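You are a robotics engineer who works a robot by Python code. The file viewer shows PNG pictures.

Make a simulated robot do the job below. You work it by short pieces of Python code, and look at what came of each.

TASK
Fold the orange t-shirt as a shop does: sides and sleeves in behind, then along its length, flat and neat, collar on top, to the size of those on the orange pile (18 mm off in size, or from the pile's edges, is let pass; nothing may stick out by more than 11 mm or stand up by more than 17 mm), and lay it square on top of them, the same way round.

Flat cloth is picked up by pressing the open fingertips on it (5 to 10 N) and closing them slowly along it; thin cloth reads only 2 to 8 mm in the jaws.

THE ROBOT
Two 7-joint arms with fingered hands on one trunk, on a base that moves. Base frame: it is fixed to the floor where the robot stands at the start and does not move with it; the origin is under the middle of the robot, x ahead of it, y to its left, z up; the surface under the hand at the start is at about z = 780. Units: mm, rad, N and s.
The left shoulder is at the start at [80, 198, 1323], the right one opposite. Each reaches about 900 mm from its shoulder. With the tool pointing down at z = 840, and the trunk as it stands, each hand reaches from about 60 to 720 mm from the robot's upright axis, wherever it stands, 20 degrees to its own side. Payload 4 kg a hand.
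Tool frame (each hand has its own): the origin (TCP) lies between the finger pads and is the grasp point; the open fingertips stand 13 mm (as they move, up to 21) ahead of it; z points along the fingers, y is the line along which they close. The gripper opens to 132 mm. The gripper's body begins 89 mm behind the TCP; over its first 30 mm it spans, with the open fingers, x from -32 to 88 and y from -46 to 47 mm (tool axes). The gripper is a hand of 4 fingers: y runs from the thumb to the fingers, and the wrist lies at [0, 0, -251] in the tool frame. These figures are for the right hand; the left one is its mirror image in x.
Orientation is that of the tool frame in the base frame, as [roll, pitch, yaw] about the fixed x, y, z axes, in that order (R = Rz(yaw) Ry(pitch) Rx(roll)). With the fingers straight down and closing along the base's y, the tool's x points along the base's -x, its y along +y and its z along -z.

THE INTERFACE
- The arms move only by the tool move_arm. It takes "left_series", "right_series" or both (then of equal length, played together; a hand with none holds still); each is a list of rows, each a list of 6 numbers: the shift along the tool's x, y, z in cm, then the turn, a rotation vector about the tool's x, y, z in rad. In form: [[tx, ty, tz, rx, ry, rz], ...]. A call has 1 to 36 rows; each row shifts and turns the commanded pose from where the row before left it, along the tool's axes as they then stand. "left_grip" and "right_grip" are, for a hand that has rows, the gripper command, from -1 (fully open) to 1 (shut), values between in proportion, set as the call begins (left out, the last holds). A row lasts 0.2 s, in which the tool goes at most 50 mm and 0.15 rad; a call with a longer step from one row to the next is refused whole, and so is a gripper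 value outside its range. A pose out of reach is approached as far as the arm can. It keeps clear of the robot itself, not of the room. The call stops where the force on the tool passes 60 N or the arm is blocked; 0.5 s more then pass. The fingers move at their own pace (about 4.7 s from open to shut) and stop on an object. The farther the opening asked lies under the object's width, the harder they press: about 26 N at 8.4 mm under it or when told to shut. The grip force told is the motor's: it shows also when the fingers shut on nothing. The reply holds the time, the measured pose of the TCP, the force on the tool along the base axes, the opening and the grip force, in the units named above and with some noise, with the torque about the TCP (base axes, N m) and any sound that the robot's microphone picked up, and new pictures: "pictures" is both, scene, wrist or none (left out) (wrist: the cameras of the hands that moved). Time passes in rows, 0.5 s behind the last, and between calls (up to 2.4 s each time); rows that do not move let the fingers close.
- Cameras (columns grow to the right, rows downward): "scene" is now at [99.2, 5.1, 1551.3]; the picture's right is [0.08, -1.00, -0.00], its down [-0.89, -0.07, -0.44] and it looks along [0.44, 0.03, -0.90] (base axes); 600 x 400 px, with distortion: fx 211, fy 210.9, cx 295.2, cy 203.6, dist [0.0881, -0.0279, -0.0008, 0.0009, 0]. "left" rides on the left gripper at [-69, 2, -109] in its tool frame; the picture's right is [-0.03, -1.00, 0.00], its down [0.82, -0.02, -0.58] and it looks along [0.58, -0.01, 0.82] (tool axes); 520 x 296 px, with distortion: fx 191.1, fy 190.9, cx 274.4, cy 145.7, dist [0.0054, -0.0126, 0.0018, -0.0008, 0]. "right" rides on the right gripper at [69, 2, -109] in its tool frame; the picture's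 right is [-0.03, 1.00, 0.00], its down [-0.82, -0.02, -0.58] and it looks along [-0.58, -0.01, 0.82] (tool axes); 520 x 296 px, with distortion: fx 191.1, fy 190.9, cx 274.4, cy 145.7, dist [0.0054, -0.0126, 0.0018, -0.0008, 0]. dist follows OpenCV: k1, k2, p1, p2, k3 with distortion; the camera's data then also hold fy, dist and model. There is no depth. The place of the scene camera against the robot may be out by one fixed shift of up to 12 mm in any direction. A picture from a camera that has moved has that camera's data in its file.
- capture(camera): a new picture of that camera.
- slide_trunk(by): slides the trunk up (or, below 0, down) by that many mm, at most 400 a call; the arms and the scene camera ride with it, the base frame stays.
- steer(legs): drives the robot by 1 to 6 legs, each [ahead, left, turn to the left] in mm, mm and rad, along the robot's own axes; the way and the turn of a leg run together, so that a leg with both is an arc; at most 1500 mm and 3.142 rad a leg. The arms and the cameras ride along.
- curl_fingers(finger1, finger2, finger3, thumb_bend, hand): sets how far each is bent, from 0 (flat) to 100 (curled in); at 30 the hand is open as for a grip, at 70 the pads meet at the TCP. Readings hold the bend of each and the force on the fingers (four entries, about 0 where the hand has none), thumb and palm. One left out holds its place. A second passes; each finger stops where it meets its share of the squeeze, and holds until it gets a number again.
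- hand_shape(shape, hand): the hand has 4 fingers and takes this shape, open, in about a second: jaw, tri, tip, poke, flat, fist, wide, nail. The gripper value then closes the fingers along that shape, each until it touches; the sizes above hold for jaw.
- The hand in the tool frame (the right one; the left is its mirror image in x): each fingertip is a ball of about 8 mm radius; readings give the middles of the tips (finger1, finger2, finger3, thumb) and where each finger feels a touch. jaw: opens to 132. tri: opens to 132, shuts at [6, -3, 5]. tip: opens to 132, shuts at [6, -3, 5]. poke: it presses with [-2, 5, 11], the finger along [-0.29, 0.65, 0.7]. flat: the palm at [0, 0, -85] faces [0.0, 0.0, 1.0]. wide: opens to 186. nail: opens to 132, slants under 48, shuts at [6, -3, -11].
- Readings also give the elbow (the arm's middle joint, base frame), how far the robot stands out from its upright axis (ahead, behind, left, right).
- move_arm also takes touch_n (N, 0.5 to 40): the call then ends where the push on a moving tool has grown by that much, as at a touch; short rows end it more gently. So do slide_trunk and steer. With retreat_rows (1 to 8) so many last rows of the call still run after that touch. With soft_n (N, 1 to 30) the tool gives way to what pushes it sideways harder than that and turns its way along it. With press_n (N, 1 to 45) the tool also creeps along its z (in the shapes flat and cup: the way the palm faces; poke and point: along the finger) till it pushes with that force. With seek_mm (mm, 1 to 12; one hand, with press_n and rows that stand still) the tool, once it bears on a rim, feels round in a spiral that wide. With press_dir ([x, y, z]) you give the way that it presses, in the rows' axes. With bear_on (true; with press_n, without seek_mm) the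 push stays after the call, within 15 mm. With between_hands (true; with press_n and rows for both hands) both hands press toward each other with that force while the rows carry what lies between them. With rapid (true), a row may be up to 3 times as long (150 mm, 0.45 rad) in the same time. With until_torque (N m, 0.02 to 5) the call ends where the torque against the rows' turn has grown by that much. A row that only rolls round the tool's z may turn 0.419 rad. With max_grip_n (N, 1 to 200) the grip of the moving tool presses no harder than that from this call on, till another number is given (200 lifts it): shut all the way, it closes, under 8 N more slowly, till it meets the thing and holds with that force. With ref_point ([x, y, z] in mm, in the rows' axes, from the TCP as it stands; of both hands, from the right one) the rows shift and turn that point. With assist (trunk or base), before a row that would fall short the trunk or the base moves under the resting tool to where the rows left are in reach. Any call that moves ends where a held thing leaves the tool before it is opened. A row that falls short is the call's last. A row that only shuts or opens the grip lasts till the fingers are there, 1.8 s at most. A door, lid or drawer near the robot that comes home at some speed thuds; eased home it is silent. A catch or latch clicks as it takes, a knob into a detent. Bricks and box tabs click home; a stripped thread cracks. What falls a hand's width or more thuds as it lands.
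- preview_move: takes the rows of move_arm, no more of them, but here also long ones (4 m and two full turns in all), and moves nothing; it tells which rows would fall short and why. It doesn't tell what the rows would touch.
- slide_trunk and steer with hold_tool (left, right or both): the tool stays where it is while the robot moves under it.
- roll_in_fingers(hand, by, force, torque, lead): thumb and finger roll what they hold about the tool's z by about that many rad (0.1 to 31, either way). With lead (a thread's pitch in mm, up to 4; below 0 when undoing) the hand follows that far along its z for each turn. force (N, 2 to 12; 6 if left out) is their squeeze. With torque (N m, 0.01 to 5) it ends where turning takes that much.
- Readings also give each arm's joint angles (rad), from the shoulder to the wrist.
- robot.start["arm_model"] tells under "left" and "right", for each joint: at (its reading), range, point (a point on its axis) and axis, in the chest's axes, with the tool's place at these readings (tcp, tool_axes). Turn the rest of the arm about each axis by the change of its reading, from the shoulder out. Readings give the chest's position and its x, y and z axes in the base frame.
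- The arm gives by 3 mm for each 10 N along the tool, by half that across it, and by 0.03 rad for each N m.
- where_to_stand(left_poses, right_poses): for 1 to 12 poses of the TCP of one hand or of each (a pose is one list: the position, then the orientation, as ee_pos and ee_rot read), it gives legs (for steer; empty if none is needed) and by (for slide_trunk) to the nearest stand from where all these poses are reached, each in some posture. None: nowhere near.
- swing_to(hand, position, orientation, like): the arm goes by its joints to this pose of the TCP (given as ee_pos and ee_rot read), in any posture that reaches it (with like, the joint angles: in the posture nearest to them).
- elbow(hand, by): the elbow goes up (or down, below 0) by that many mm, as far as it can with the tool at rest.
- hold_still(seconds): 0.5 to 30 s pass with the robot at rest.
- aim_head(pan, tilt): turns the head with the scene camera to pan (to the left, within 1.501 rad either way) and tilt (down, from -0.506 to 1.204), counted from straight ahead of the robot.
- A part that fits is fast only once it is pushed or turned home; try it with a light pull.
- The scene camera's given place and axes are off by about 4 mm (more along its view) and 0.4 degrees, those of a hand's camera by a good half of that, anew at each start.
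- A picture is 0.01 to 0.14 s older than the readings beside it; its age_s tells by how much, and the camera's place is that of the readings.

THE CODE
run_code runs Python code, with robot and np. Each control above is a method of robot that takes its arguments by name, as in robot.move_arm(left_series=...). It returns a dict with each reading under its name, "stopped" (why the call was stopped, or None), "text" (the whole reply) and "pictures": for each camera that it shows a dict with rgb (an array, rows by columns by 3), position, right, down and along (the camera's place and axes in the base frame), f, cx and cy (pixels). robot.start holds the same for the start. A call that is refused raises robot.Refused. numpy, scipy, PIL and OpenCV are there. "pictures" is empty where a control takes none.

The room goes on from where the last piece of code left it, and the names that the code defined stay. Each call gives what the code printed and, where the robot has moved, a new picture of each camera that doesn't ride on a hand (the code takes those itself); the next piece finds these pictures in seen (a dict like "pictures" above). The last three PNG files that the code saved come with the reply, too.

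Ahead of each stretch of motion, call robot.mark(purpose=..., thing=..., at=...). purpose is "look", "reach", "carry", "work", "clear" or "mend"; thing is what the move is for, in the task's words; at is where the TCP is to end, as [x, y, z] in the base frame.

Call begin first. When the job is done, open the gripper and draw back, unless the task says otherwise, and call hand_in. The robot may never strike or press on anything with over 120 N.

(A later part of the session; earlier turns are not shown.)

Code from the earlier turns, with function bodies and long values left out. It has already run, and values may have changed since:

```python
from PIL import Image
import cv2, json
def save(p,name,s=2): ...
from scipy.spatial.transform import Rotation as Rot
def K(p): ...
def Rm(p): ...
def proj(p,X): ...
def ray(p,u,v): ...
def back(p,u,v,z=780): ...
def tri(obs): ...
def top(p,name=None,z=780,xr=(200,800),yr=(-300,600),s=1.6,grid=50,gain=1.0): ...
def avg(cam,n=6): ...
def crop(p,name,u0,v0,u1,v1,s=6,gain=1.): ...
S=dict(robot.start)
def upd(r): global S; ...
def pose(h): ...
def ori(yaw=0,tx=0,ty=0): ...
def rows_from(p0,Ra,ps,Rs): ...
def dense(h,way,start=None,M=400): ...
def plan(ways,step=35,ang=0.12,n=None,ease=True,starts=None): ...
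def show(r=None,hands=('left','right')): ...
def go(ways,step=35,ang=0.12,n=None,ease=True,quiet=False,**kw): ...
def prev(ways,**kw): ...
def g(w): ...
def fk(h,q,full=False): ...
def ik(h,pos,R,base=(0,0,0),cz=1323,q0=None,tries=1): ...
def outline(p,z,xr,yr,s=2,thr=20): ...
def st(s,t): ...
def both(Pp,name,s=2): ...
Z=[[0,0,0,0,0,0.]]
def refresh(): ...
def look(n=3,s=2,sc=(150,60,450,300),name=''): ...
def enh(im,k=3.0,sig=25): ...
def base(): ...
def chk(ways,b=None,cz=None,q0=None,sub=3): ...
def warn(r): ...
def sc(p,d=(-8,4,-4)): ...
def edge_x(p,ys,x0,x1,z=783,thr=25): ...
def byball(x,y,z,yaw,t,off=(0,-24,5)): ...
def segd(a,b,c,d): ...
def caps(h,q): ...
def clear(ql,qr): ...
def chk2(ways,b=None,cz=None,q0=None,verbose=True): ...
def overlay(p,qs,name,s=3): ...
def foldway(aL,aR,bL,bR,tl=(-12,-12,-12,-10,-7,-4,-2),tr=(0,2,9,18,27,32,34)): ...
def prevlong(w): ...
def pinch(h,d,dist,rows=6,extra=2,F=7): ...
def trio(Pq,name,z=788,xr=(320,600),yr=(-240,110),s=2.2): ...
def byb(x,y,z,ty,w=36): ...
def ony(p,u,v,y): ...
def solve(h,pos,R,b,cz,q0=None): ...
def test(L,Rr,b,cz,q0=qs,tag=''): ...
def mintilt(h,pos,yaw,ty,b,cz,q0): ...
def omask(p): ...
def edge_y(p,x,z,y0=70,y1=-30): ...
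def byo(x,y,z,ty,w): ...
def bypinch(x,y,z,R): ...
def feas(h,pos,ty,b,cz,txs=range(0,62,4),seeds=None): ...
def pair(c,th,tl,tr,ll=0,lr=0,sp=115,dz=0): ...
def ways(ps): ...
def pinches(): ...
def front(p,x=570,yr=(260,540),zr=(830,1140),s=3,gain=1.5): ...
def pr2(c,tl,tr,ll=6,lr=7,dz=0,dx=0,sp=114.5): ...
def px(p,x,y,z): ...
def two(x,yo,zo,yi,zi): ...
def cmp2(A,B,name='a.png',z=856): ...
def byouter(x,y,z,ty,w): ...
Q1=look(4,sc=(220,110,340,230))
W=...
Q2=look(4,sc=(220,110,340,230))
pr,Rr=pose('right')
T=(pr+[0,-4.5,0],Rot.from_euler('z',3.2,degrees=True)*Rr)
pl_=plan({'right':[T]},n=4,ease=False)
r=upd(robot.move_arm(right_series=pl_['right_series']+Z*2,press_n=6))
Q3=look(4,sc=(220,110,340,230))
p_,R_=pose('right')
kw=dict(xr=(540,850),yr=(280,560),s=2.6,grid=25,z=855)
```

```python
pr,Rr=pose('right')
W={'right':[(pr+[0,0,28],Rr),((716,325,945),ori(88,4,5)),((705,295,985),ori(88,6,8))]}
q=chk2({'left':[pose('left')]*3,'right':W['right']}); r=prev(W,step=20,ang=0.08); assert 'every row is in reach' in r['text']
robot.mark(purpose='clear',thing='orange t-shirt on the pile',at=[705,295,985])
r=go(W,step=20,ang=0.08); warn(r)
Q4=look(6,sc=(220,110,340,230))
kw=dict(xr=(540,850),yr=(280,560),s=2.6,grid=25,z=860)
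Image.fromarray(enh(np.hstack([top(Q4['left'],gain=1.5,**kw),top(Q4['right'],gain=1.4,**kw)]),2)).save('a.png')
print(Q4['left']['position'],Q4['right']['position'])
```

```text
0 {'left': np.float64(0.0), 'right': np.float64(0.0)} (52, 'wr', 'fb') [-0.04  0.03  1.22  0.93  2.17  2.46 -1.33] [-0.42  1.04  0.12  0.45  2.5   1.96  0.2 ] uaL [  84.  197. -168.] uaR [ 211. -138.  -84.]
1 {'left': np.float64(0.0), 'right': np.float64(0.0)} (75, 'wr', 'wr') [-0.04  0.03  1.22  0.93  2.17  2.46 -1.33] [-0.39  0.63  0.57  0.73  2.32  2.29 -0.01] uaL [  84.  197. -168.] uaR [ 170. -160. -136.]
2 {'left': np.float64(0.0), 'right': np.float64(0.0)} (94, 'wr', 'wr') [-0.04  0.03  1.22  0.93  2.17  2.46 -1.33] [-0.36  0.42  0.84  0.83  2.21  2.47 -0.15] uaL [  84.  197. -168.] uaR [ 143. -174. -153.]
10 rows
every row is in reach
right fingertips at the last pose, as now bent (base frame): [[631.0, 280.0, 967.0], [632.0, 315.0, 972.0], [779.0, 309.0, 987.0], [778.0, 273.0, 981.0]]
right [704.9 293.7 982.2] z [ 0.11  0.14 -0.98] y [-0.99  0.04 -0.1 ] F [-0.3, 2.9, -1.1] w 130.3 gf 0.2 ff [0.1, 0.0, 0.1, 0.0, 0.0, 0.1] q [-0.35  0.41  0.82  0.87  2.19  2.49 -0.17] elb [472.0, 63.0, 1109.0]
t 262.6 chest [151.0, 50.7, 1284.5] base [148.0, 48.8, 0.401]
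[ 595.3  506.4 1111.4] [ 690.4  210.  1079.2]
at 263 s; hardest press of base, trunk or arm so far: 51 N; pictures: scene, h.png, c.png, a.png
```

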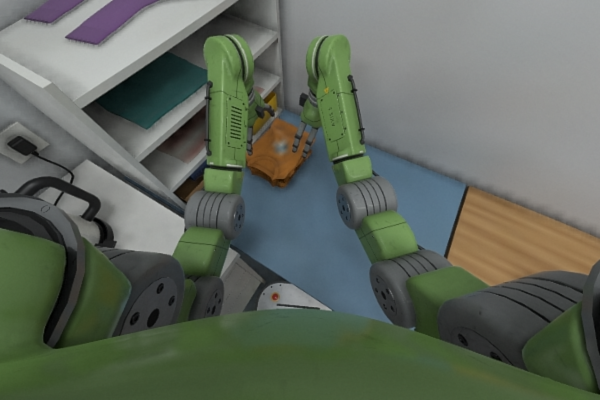

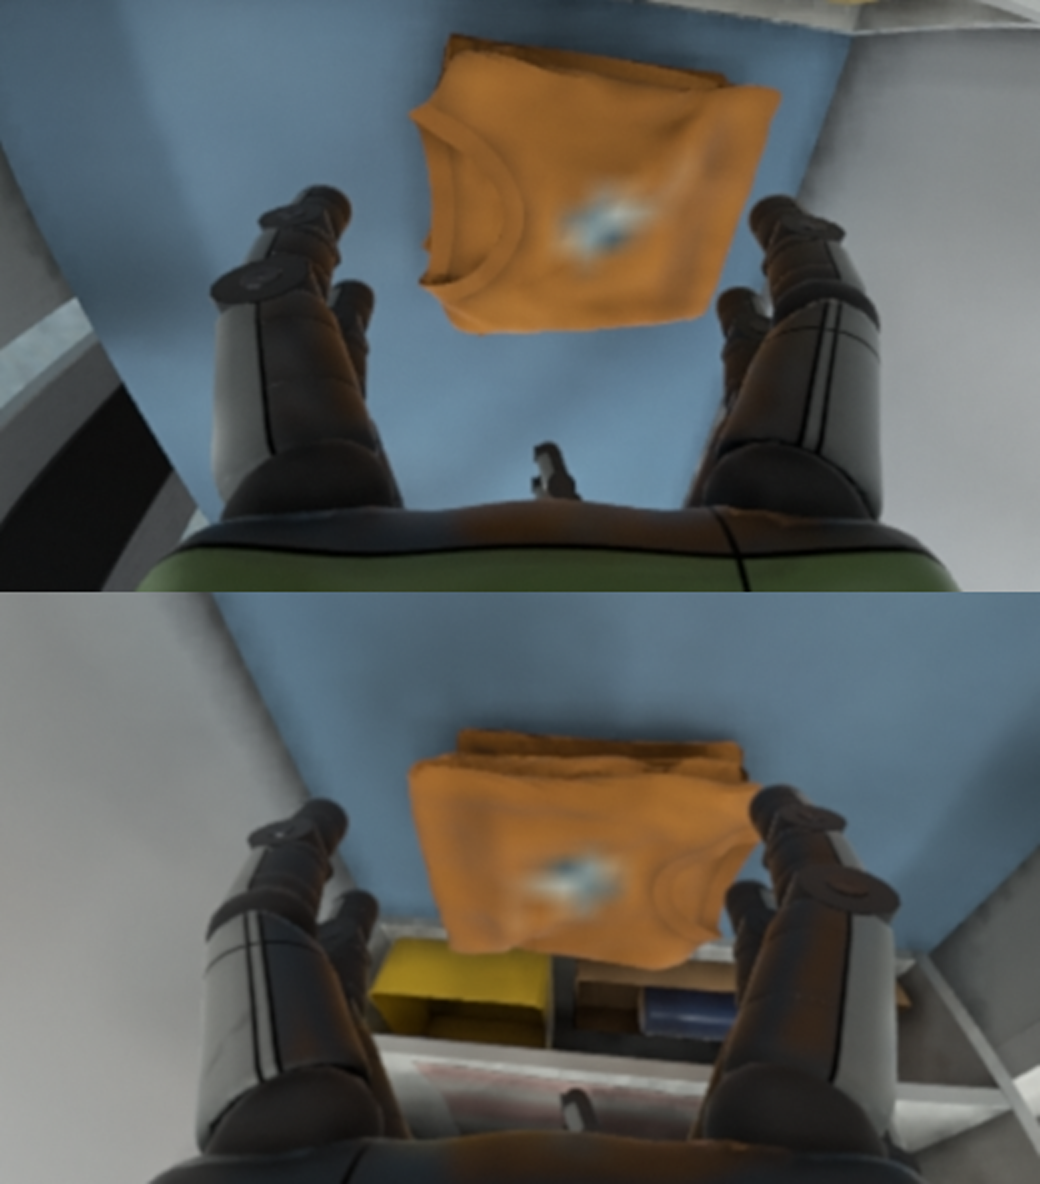

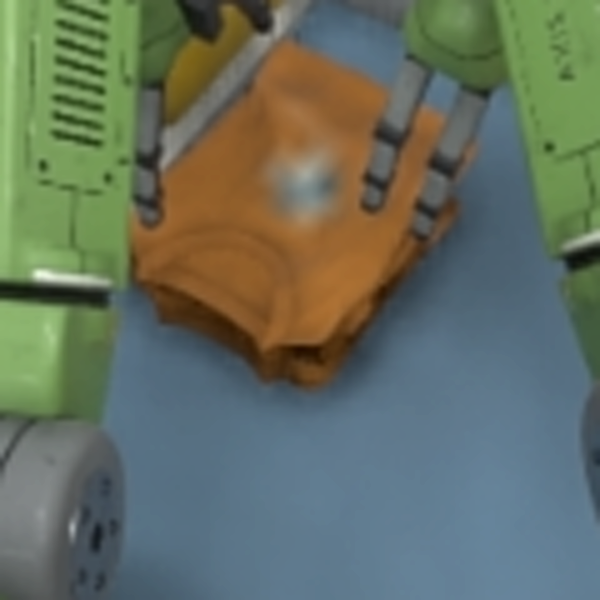

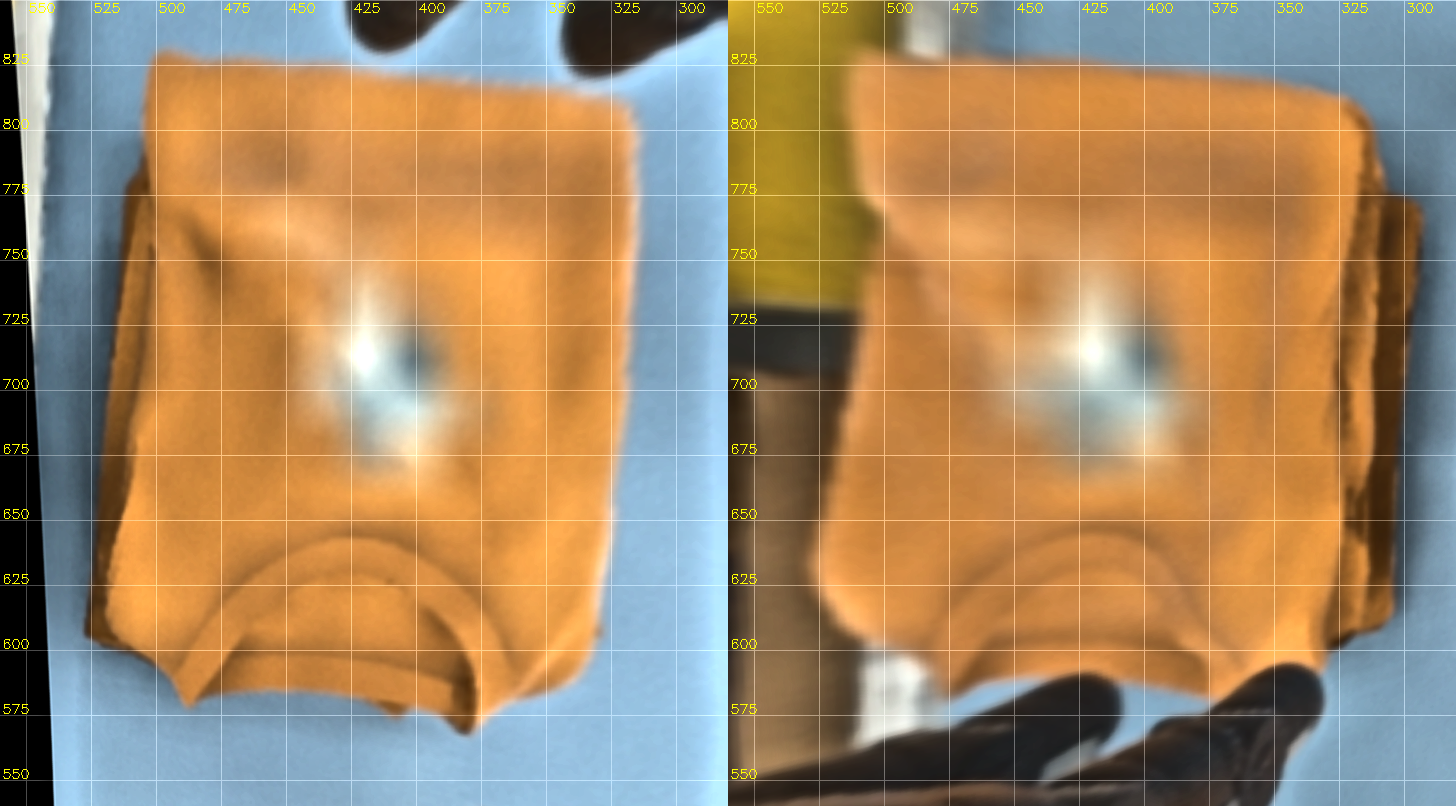

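```python
Q4['scene']=avg('scene',10)
crop(Q4['left'],'a.png',200,10,400,175,7,1.6)
crop(Q4['right'],'b.png',195,60,395,195,7,1.5)
crop(Q4['scene'],'c.png',240,112,320,192,14,1.4)
```

```text
at 263 s; hardest press of base, trunk or arm so far: 51 N; pictures: a.png, b.png, c.png
```

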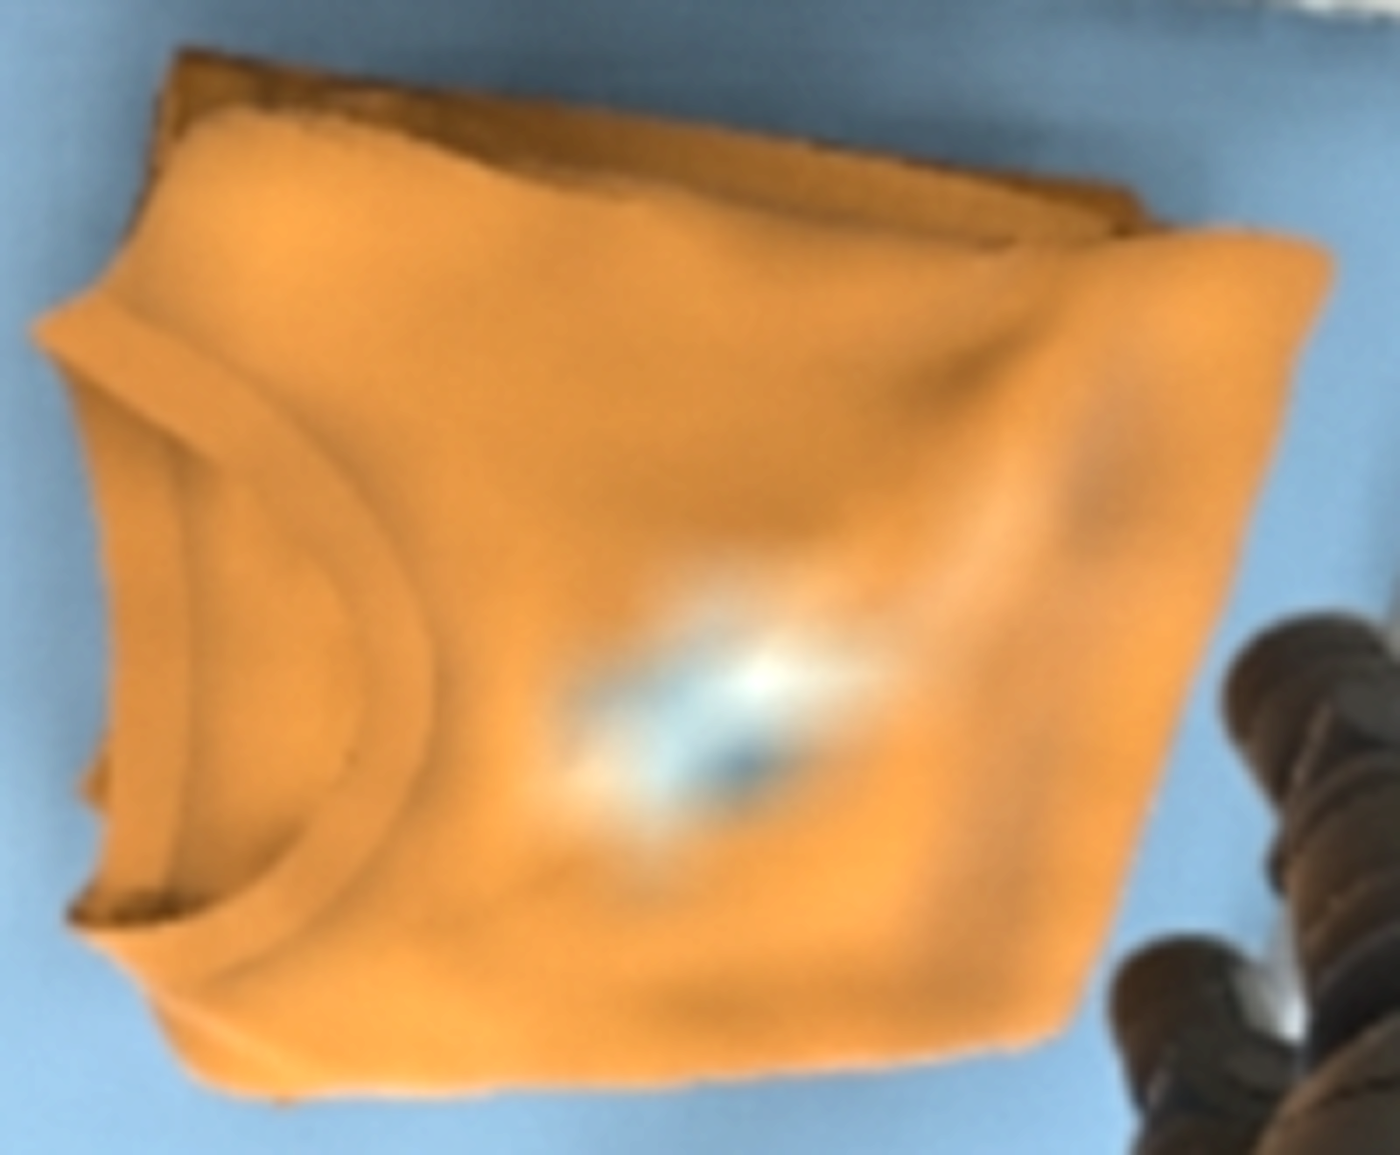

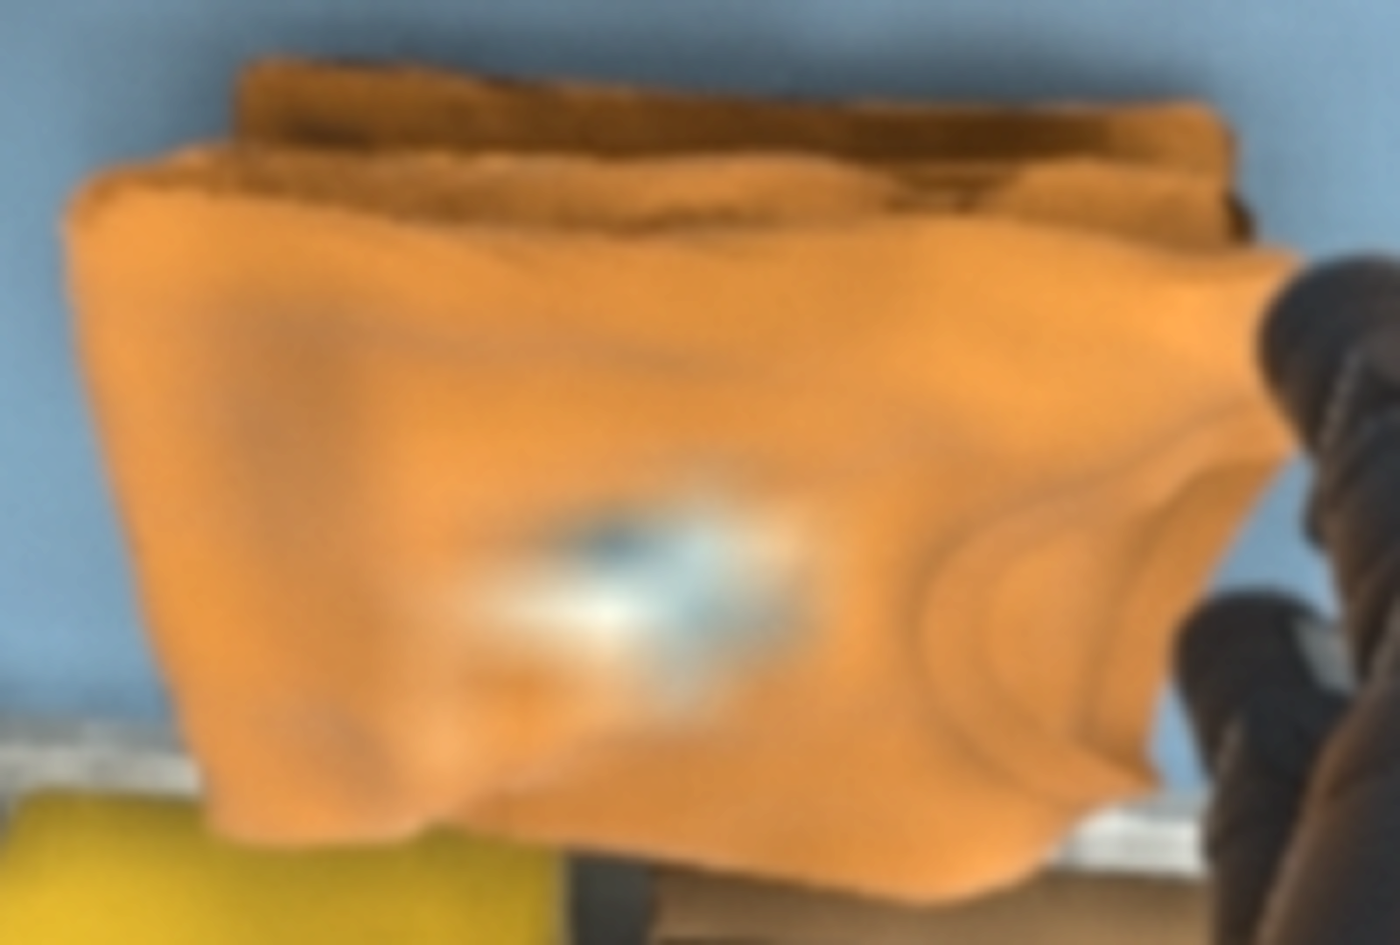

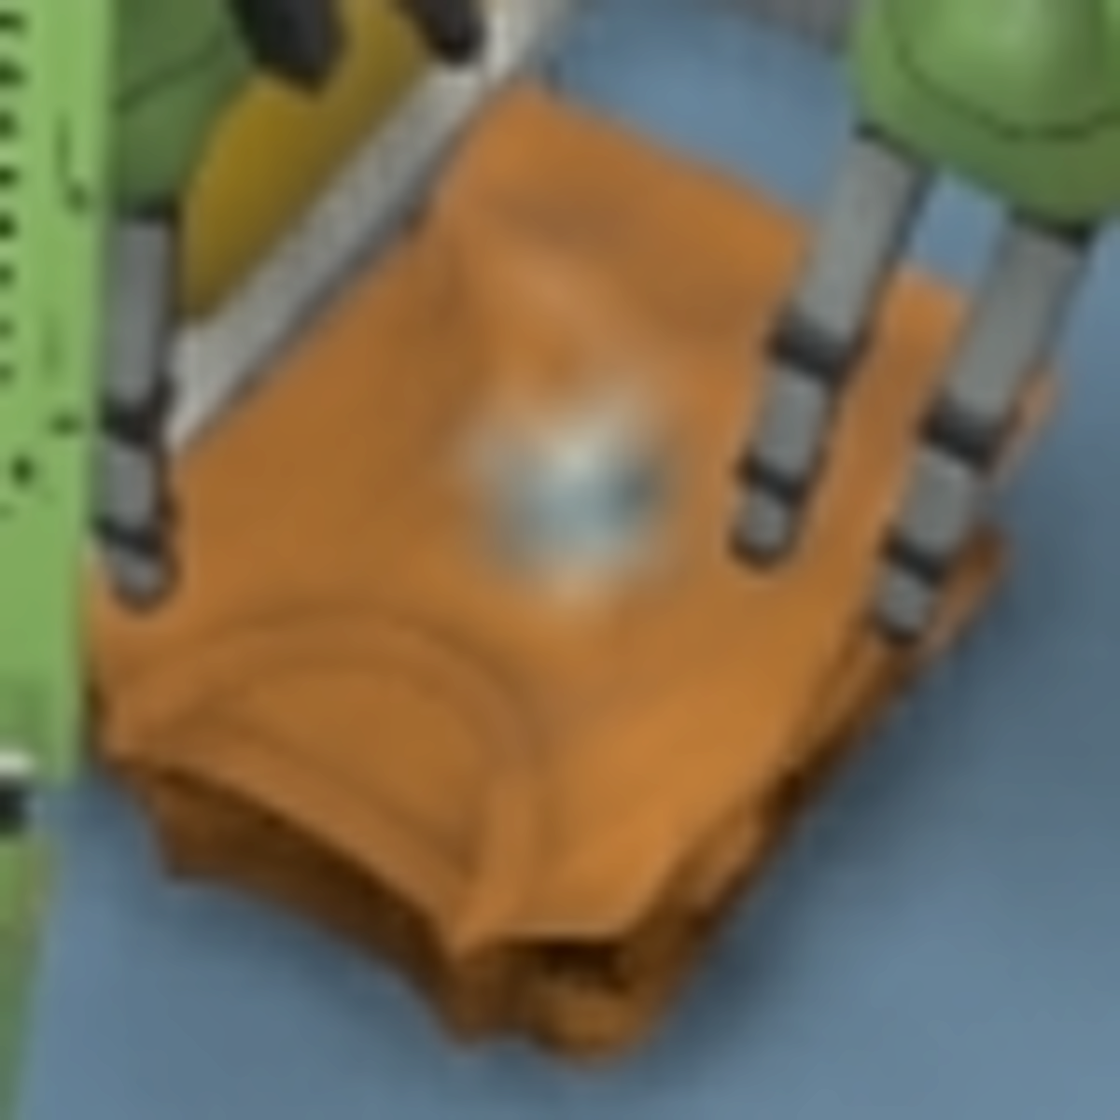

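```python
Lp,Rp,Sp=Q4['left'],Q4['right'],sc(Q4['scene'])
L=lambda u,v:(Lp,200+(u+.5)/7-.5,10+(v+.5)/7-.5); Rr_=lambda u,v:(Rp,195+(u+.5)/7-.5,60+(v+.5)/7-.5); Sc=lambda u,v:(Sp,240+(u+.5)/14-.5,112+(v+.5)/14-.5)
pts={'left tip':[L(32,330),Rr_(1158,783),Sc(105,750)],'right tip':[L(68,915),Sc(458,962)],'right shoulder':[L(195,1075),Rr_(1300,258),Sc(625,935)],
'nose left':[L(1335,262),Rr_(222,835),Sc(520,85)],'nose right':[L(1065,1028),Rr_(70,215)],'kite white':[L(765,678),Rr_(598,608),Sc(575,455)],'kite dark':[L(748,768),Rr_(615,543),Sc(635,490)],
'neck bottom':[L(437,690),Rr_(910,625)],'left shoulder':[L(235,112),Rr_(965,895)],'left notch':[L(1090,245),Rr_(435,822),Sc(420,215)],'right band':[L(150,990),Sc(505,935)]}
for k,o in pts.items():
    X,res=tri(o); print(k,X.round(),[list(map(float,e)) for e in res])
print('hem right near',back(*Rr_(1220,178),845).round(),back(*Rr_(780,155),845).round(),back(*Rr_(300,150),847).round())
print('hem left',[back(*L(u,v),845).round() for u,v in [(350,95),(700,125),(1100,210)]])
```

```text
left tip [578. 487. 849.] [[-0.1, 0.2], [-0.2, 0.1], [-0.0, 0.0]]
right tip [567. 372. 841.] [[0.6, 0.3], [-0.2, 0.1]]
right shoulder [589. 334. 853.] [[0.4, 0.5], [-0.1, -1.1], [-0.6, -0.1]]
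nose left [824. 499. 868.] [[0.9, 0.8], [-0.6, -0.1], [-0.5, 0.4]]
nose right [810. 320. 861.] [[0.2, 0.0], [0.2, -0.1]]
kite white [717. 420. 859.] [[1.5, 0.4], [0.1, 0.1], [-0.3, 0.5]]
kite dark [713. 399. 860.] [[0.6, 0.8], [-0.7, 0.0], [-0.5, 0.4]]
neck bottom [646. 423. 859.] [[1.0, -0.3], [0.9, -0.2]]
left shoulder [618. 520. 861.] [[3.8, -1.2], [2.3, -0.4]]
left notch [769. 500. 864.] [[-1.1, 1.2], [-2.0, 1.4], [-0.3, 0.8]]
right band [579. 360. 851.] [[-1.9, -0.9], [0.7, -0.5]]
hem right near [603. 324. 845.] [680. 319. 845.] [769. 315. 847.]
hem left [array([634., 523., 845.]), array([697., 520., 845.]), array([784., 508., 845.])]
at 263 s; hardest press of base, trunk or arm so far: 51 N; pictures: none, as the robot has not moved
```

```python
def pileview(p,z,ur=(-135,135),vr=(60,120),s=5,gain=1.7):
    a=np.radians(-4.4); uu=ur[1]-np.arange(int((ur[1]-ur[0])*s))/s; vv=vr[1]-np.arange(int((vr[1]-vr[0])*s))/s
    V,U=np.meshgrid(vv,uu); X=695+U*np.cos(a)-V*np.sin(a); Y=421+U*np.sin(a)+V*np.cos(a)
    uv=proj(p,np.stack([X.ravel(),Y.ravel(),np.full(X.size,z)],1)).astype(np.float32)
    im=cv2.remap(p['rgb'],uv[:,0].reshape(X.shape),uv[:,1].reshape(X.shape),cv2.INTER_CUBIC); im=enh(np.clip(im*gain,0,255).astype(np.uint8),3).copy()
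    for v in range(int(np.ceil(vr[0]/10)*10),vr[1]+1,10):
        c=int((vr[1]-v)*s); cv2.putText(im,str(v),(c+1,12),0,.4,(255,255,0),1)
        for r_ in range(0,im.shape[0],25): cv2.line(im,(c,r_),(c,r_+3),(255,255,255),1)
    for u in range(-100,101,50): cv2.putText(im,str(u),(1,int((ur[1]-u)*s)),0,.4,(255,255,0),1)
    return im
l_=avg('left',12); r_=avg('right',12)
Image.fromarray(np.hstack([pileview(l_,852),pileview(Q1['left'],852),pileview(r_,847,vr=(-125,-65),gain=1.4),pileview(r_,860,vr=(-125,-65),gain=1.4)])).save('a.png')
```

```text
at 263 s; hardest press of base, trunk or arm so far: 51 N; pictures: a.png
```

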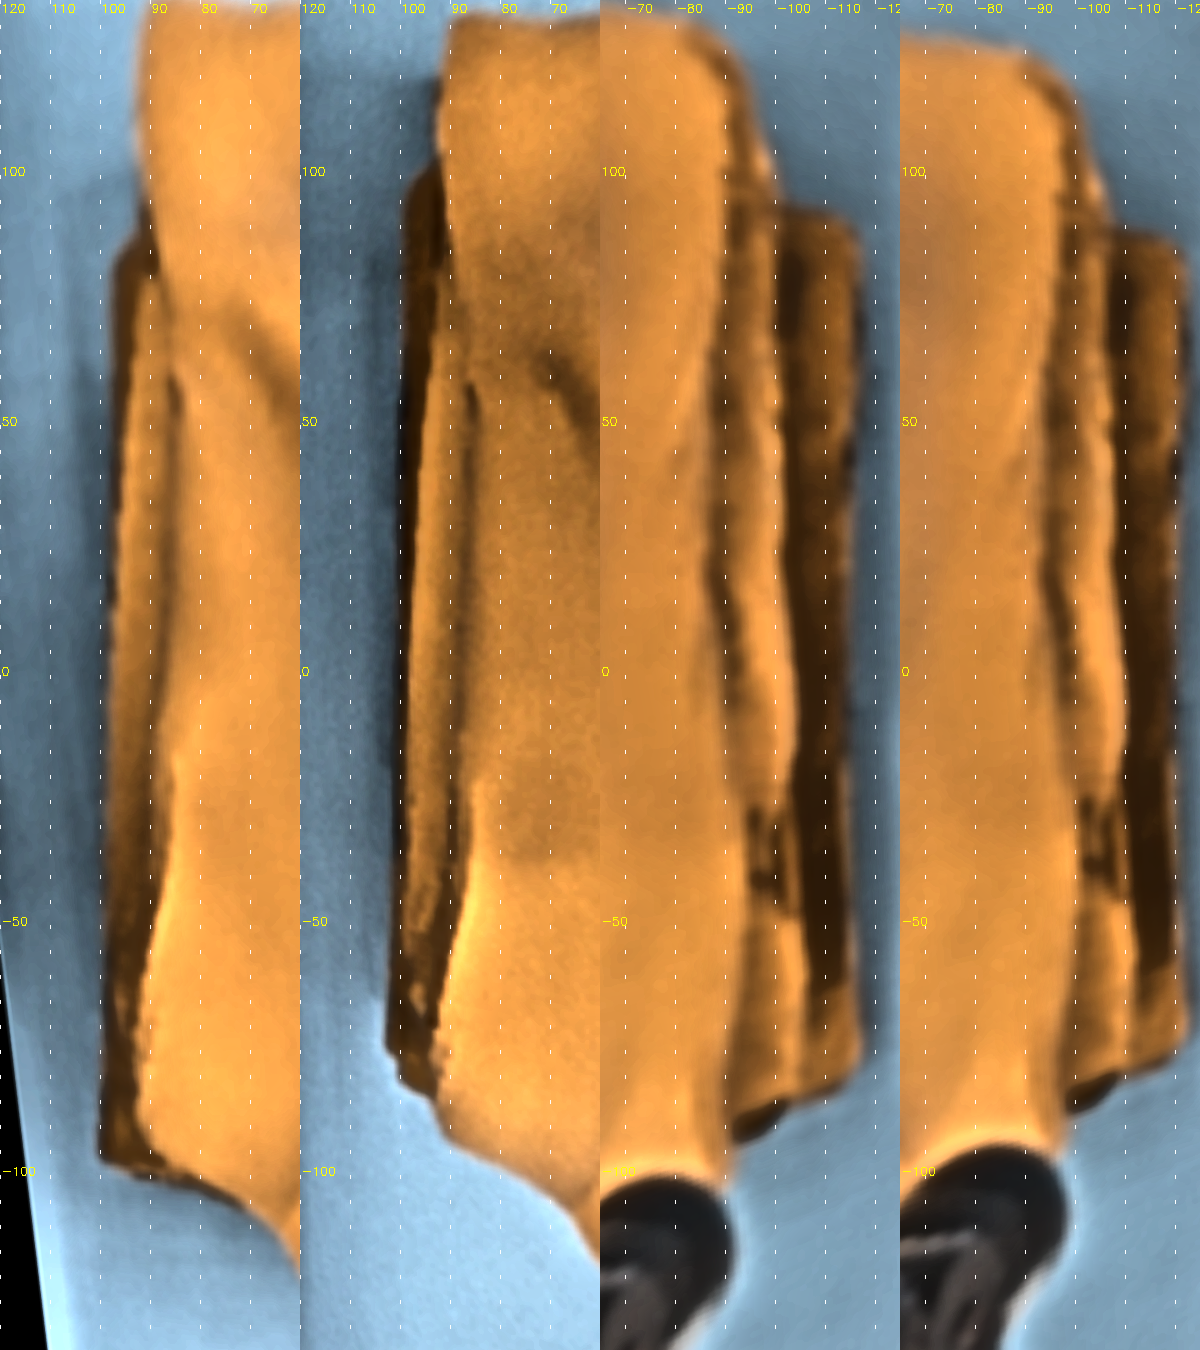

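```python
R_=ori(86,0,10); T=(np.array([705,472,863])-R_.apply([0,0,5]),R_); T2=(T[0]+[0.5,7,0],R_)
W={'left':[((675,460,950),ori(88,7,8)),((703,470,895),ori(86,1,10)),T]}
q=chk2({'left':W['left']+[T2],'right':[pose('right')]*4}); r=prev(W,n=14); assert 'every row is in reach' in r['text']
print('camera corner',(T2[0]+R_.apply([-88,0,-89])).round())
robot.mark(purpose='work',thing='smooth the left side of the orange t-shirt out over its lower half',at=list(T2[0].round()))
r=go(W,n=14,left_grip=g(64)); warn(r)
r=go({'left':[T2]},n=4,ease=False); warn(r)
Q5=look(5,sc=(220,110,340,230))
p_,R_=pose('left'); print([(p_+R_.apply(t)).round(1) for t in S['left_fingertips']])
Image.fromarray(np.hstack([pileview(Q5['left'],847),pileview(Q5['left'],860),pileview(Q5['right'],847,vr=(-125,-65),gain=1.4),pileview(Q5['right'],860,vr=(-125,-65),gain=1.4)])).save('a.png')
```

```text
0 {'left': np.float64(0.0), 'right': np.float64(0.0)} (66, 'fb', 'wr') [-0.09  0.35  0.9   0.72  2.21  2.29 -1.21] [-0.36  0.42  0.8   0.87  2.2   2.48 -0.17] uaL [ 137.  193. -157.] uaR [ 143. -173. -153.]
1 {'left': np.float64(0.0), 'right': np.float64(0.0)} (46, 'fb', 'wr') [-0.11  0.63  0.57  0.55  2.27  2.08 -1.08] [-0.36  0.42  0.8   0.87  2.2   2.48 -0.17] uaL [ 178.  186. -135.] uaR [ 143. -173. -153.]
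2 {'left': np.float64(0.0), 'right': np.float64(0.0)} (43, 'fb', 'wr') [-0.12  0.69  0.47  0.52  2.32  1.98 -1.02] [-0.36  0.42  0.8   0.87  2.2   2.48 -0.17] uaL [ 185.  185. -130.] uaR [ 143. -173. -153.]
3 {'left': np.float64(0.0), 'right': np.float64(0.0)} (49, 'fb', 'wr') [-0.1   0.71  0.45  0.51  2.33  1.97 -1.02] [-0.36  0.42  0.8   0.87  2.2   2.48 -0.17] uaL [ 187.  186. -128.] uaR [ 143. -173. -153.]
14 rows
every row is in reach
left fingertips at the last pose, as now bent (base frame): [[633.0, 494.0, 866.0], [630.0, 459.0, 861.0], [778.0, 448.0, 859.0], [781.0, 485.0, 865.0]]
camera corner [712. 549. 971.]
left [706.2 470.8 868.9] z [ 0.    0.17 -0.99] y [-1.    0.07  0.01] F [0.0, 0.3, 3.9] w 63.8 gf 0.0 ff [0.0, 0.0, 0.0, 0.0, 0.1, 0.0] q [-0.12  0.7   0.46  0.51  2.33  1.98 -1.02] elb [409.0, 340.0, 1122.9]
t 265.9 chest [151.1, 50.5, 1284.6] base [148.0, 48.8, 0.401]
left [705.7 476.3 867.9] z [-0.    0.17 -0.99] y [-1.    0.07  0.01] F [-0.9, 0.1, 4.6] w 64.2 gf 0.0 ff [0.1, 0.1, 0.1, 0.0, 0.0, 0.0] q [-0.11  0.71  0.45  0.51  2.33  1.97 -1.03] elb [409.0, 343.0, 1124.0]
t 266.9 chest [151.3, 50.3, 1284.5] base [148.0, 48.8, 0.401]
[array([667.1, 497.7, 865.1]), array([664. , 461.9, 860.2]), array([745.8, 456.2, 859.8]), array([747. , 493.3, 865.7])]
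at 274 s; hardest press of base, trunk or arm so far: 51 N; pictures: scene, h.png, c.png, a.png
```

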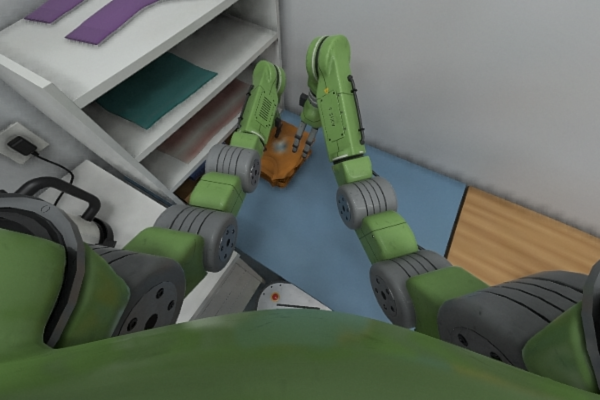

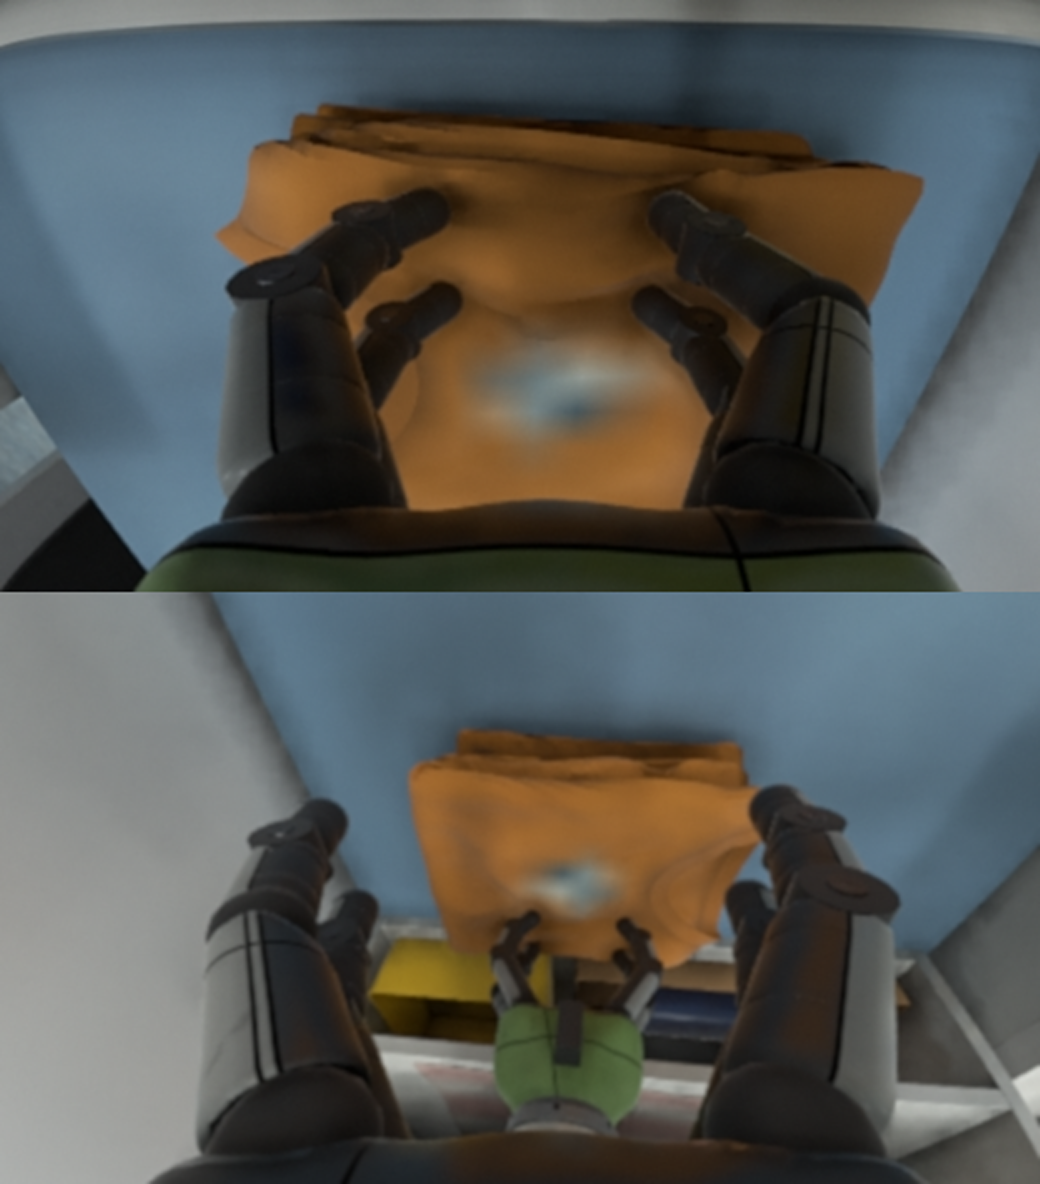

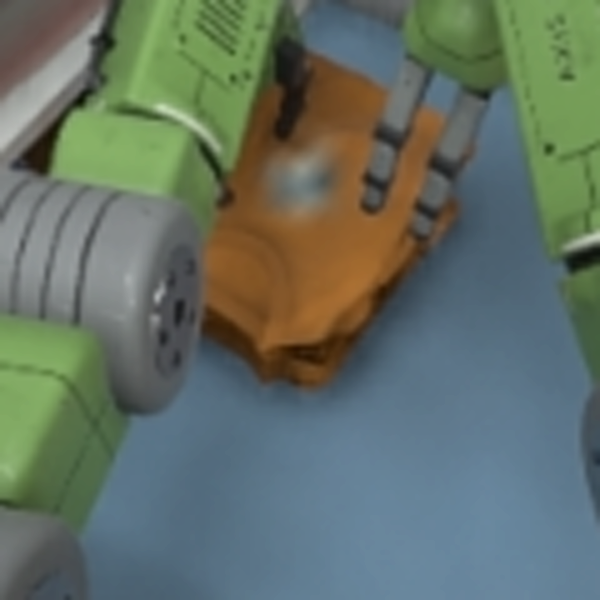

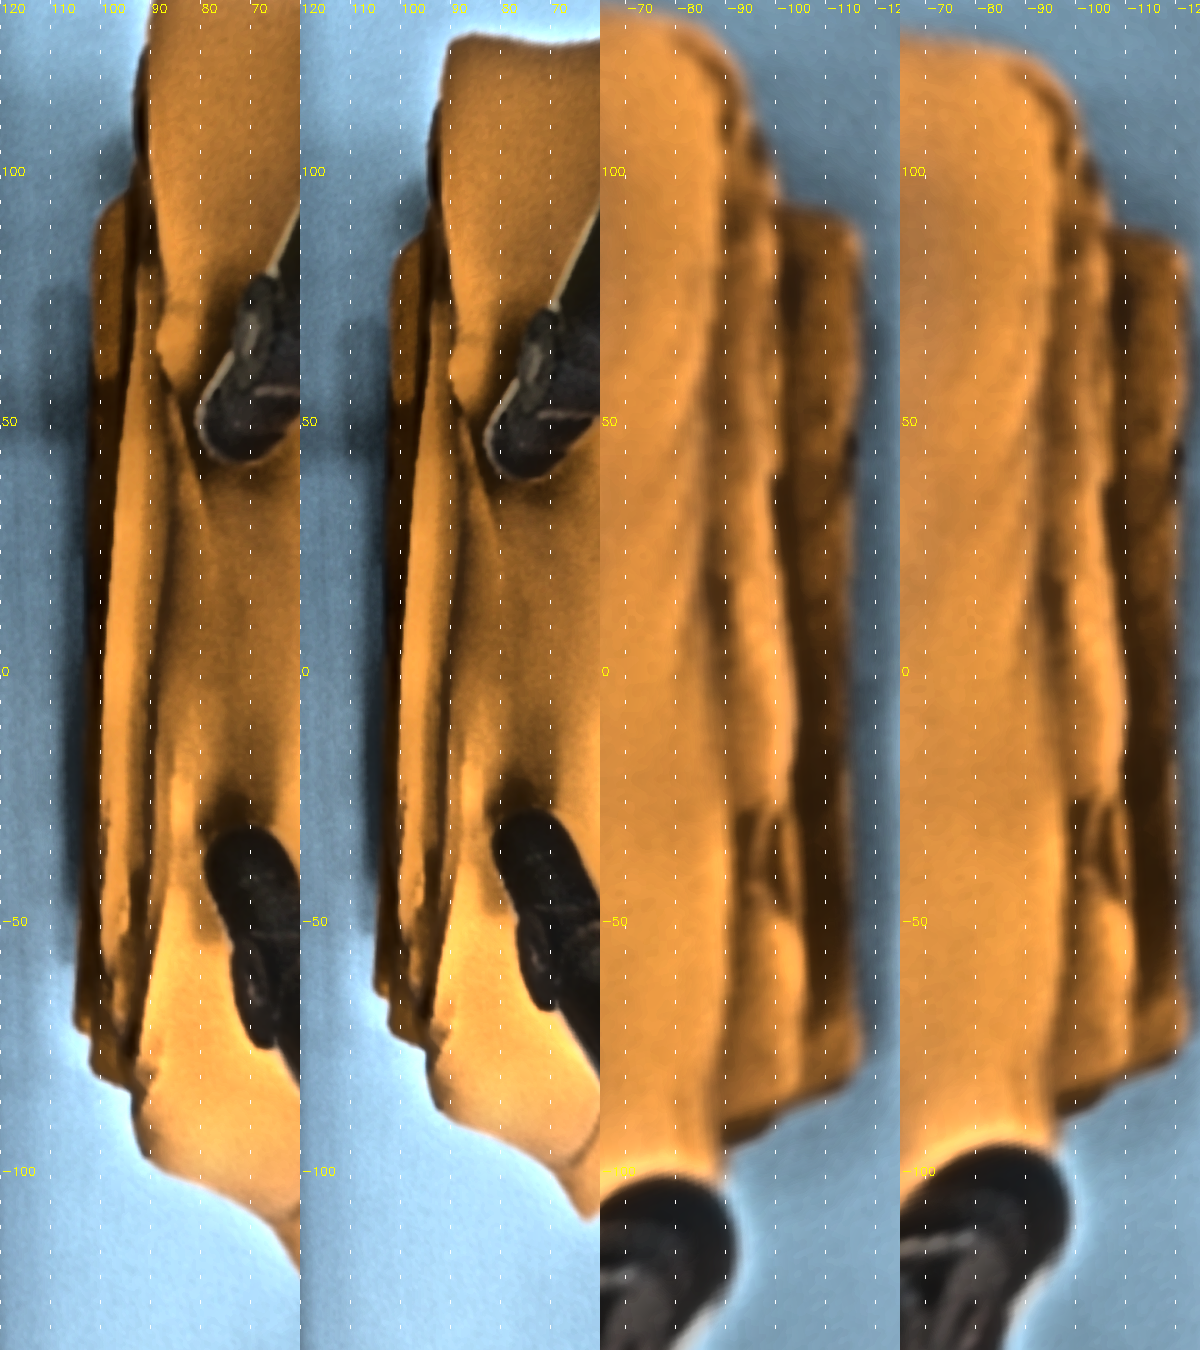

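```python
print(pose('left')[0], pose('right')[0])
```

```text
[705.7 476.3 867.9] [704.9 293.1 982. ]
at 274 s; hardest press of base, trunk or arm so far: 51 N; pictures: none, as the robot has not moved
```

```python
pL,RL=pose('left'); pR,RR=pose('right')
w1={'left':[(pL+[0,-2,30],RL)]}
w2={'left':[(pL+[-5,-12,80],ori(87,3,9)),(np.array([630,450,1000.]),ori(90,13,6))],'right':[(pR+[-10,-10,8],RR),(np.array([650,250,1005.]),ori(88,8,8))]}
chk2({'left':w1['left']+w2['left'],'right':[(pR,RR)]+w2['right']})
r=prev({'left':w1['left']+w2['left'],'right':[(pR,RR)]+w2['right']},step=25)
```

```text
0 {'left': np.float64(0.0), 'right': np.float64(0.0)} (49, 'fb', 'wr') [-0.11  0.69  0.54  0.5   2.28  2.07 -1.09] [-0.36  0.42  0.81  0.87  2.2   2.48 -0.17] uaL [ 185.  186. -130.] uaR [ 143. -173. -153.]
1 {'left': np.float64(0.0), 'right': np.float64(0.0)} (58, 'fb', 'wr') [-0.11  0.57  0.75  0.55  2.21  2.23 -1.17] [-0.36  0.35  0.9   0.88  2.15  2.55 -0.22] uaL [ 169.  188. -141.] uaR [ 133. -177. -158.]
2 {'left': np.float64(0.0), 'right': np.float64(0.0)} (108, 'fb', 'fb') [-0.04  0.07  1.21  0.89  2.16  2.47 -1.33] [-0.39  0.04  1.21  0.95  2.    2.69 -0.32] uaL [  91.  197. -167.] uaR [  86. -195. -168.]
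10 rows
every row is in reach
left fingertips at the last pose, as now bent (base frame): [[591.0, 470.0, 986.0], [591.0, 434.0, 984.0], [669.0, 433.0, 1001.0], [669.0, 470.0, 1005.0]]
right fingertips at the last pose, as now bent (base frame): [[578.0, 237.0, 987.0], [578.0, 273.0, 992.0], [724.0, 266.0, 1012.0], [723.0, 229.0, 1007.0]]
at 277 s; hardest press of base, trunk or arm so far: 51 N; pictures: scene
```

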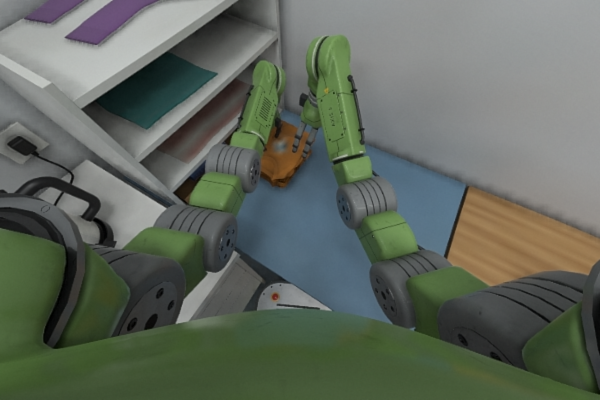

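```python
robot.mark(purpose='clear',thing='folded orange t-shirt on the pile',at=[630,450,1000])
r=go(w1,step=15)
if not r['stopped']:
    r=go(w2,step=30,left_grip=-1)
Pp=look(3)
```

```text
left [704.8 475.8 896.1] z [-0.    0.17 -0.98] y [-1.    0.07  0.02] F [0.2, 0.9, -0.4] w 63.8 gf 0.0 ff [0.1, 0.1, 0.0, 0.0, 0.0, 0.0] q [-0.12  0.69  0.54  0.5   2.27  2.07 -1.09] elb [408.0, 342.0, 1132.0]
t 279.2 chest [151.9, 51.0, 1284.5] base [148.0, 48.9, 0.401]
left [ 628.9  449.8 1000.6] z [ 0.22  0.1  -0.97] y [-0.97  0.02 -0.22] F [-0.7, 1.0, 0.3] w 131.5 gf 0.1 ff [0.1, 0.1, 0.0, 0.1, 0.1, 0.1] q [-0.05  0.07  1.21  0.89  2.17  2.46 -1.33] elb [314.0, 326.0, 1105.0]
right [ 649.6  250.1 1004.8] z [ 0.14  0.14 -0.98] y [-0.99  0.04 -0.13] F [-1.0, 3.2, 0.3] w 130.3 gf 0.0 ff [0.0, 0.1, 0.0, 0.0, 0.0, 0.0] q [-0.38  0.02  1.24  0.93  2.04  2.65 -0.29] elb [423.0, 23.0, 1103.0]
t 281.2 chest [150.9, 50.5, 1287.4] base [148.0, 48.8, 0.401]
at 281 s; hardest press of base, trunk or arm so far: 51 N; pictures: scene, h.png, c.png
```

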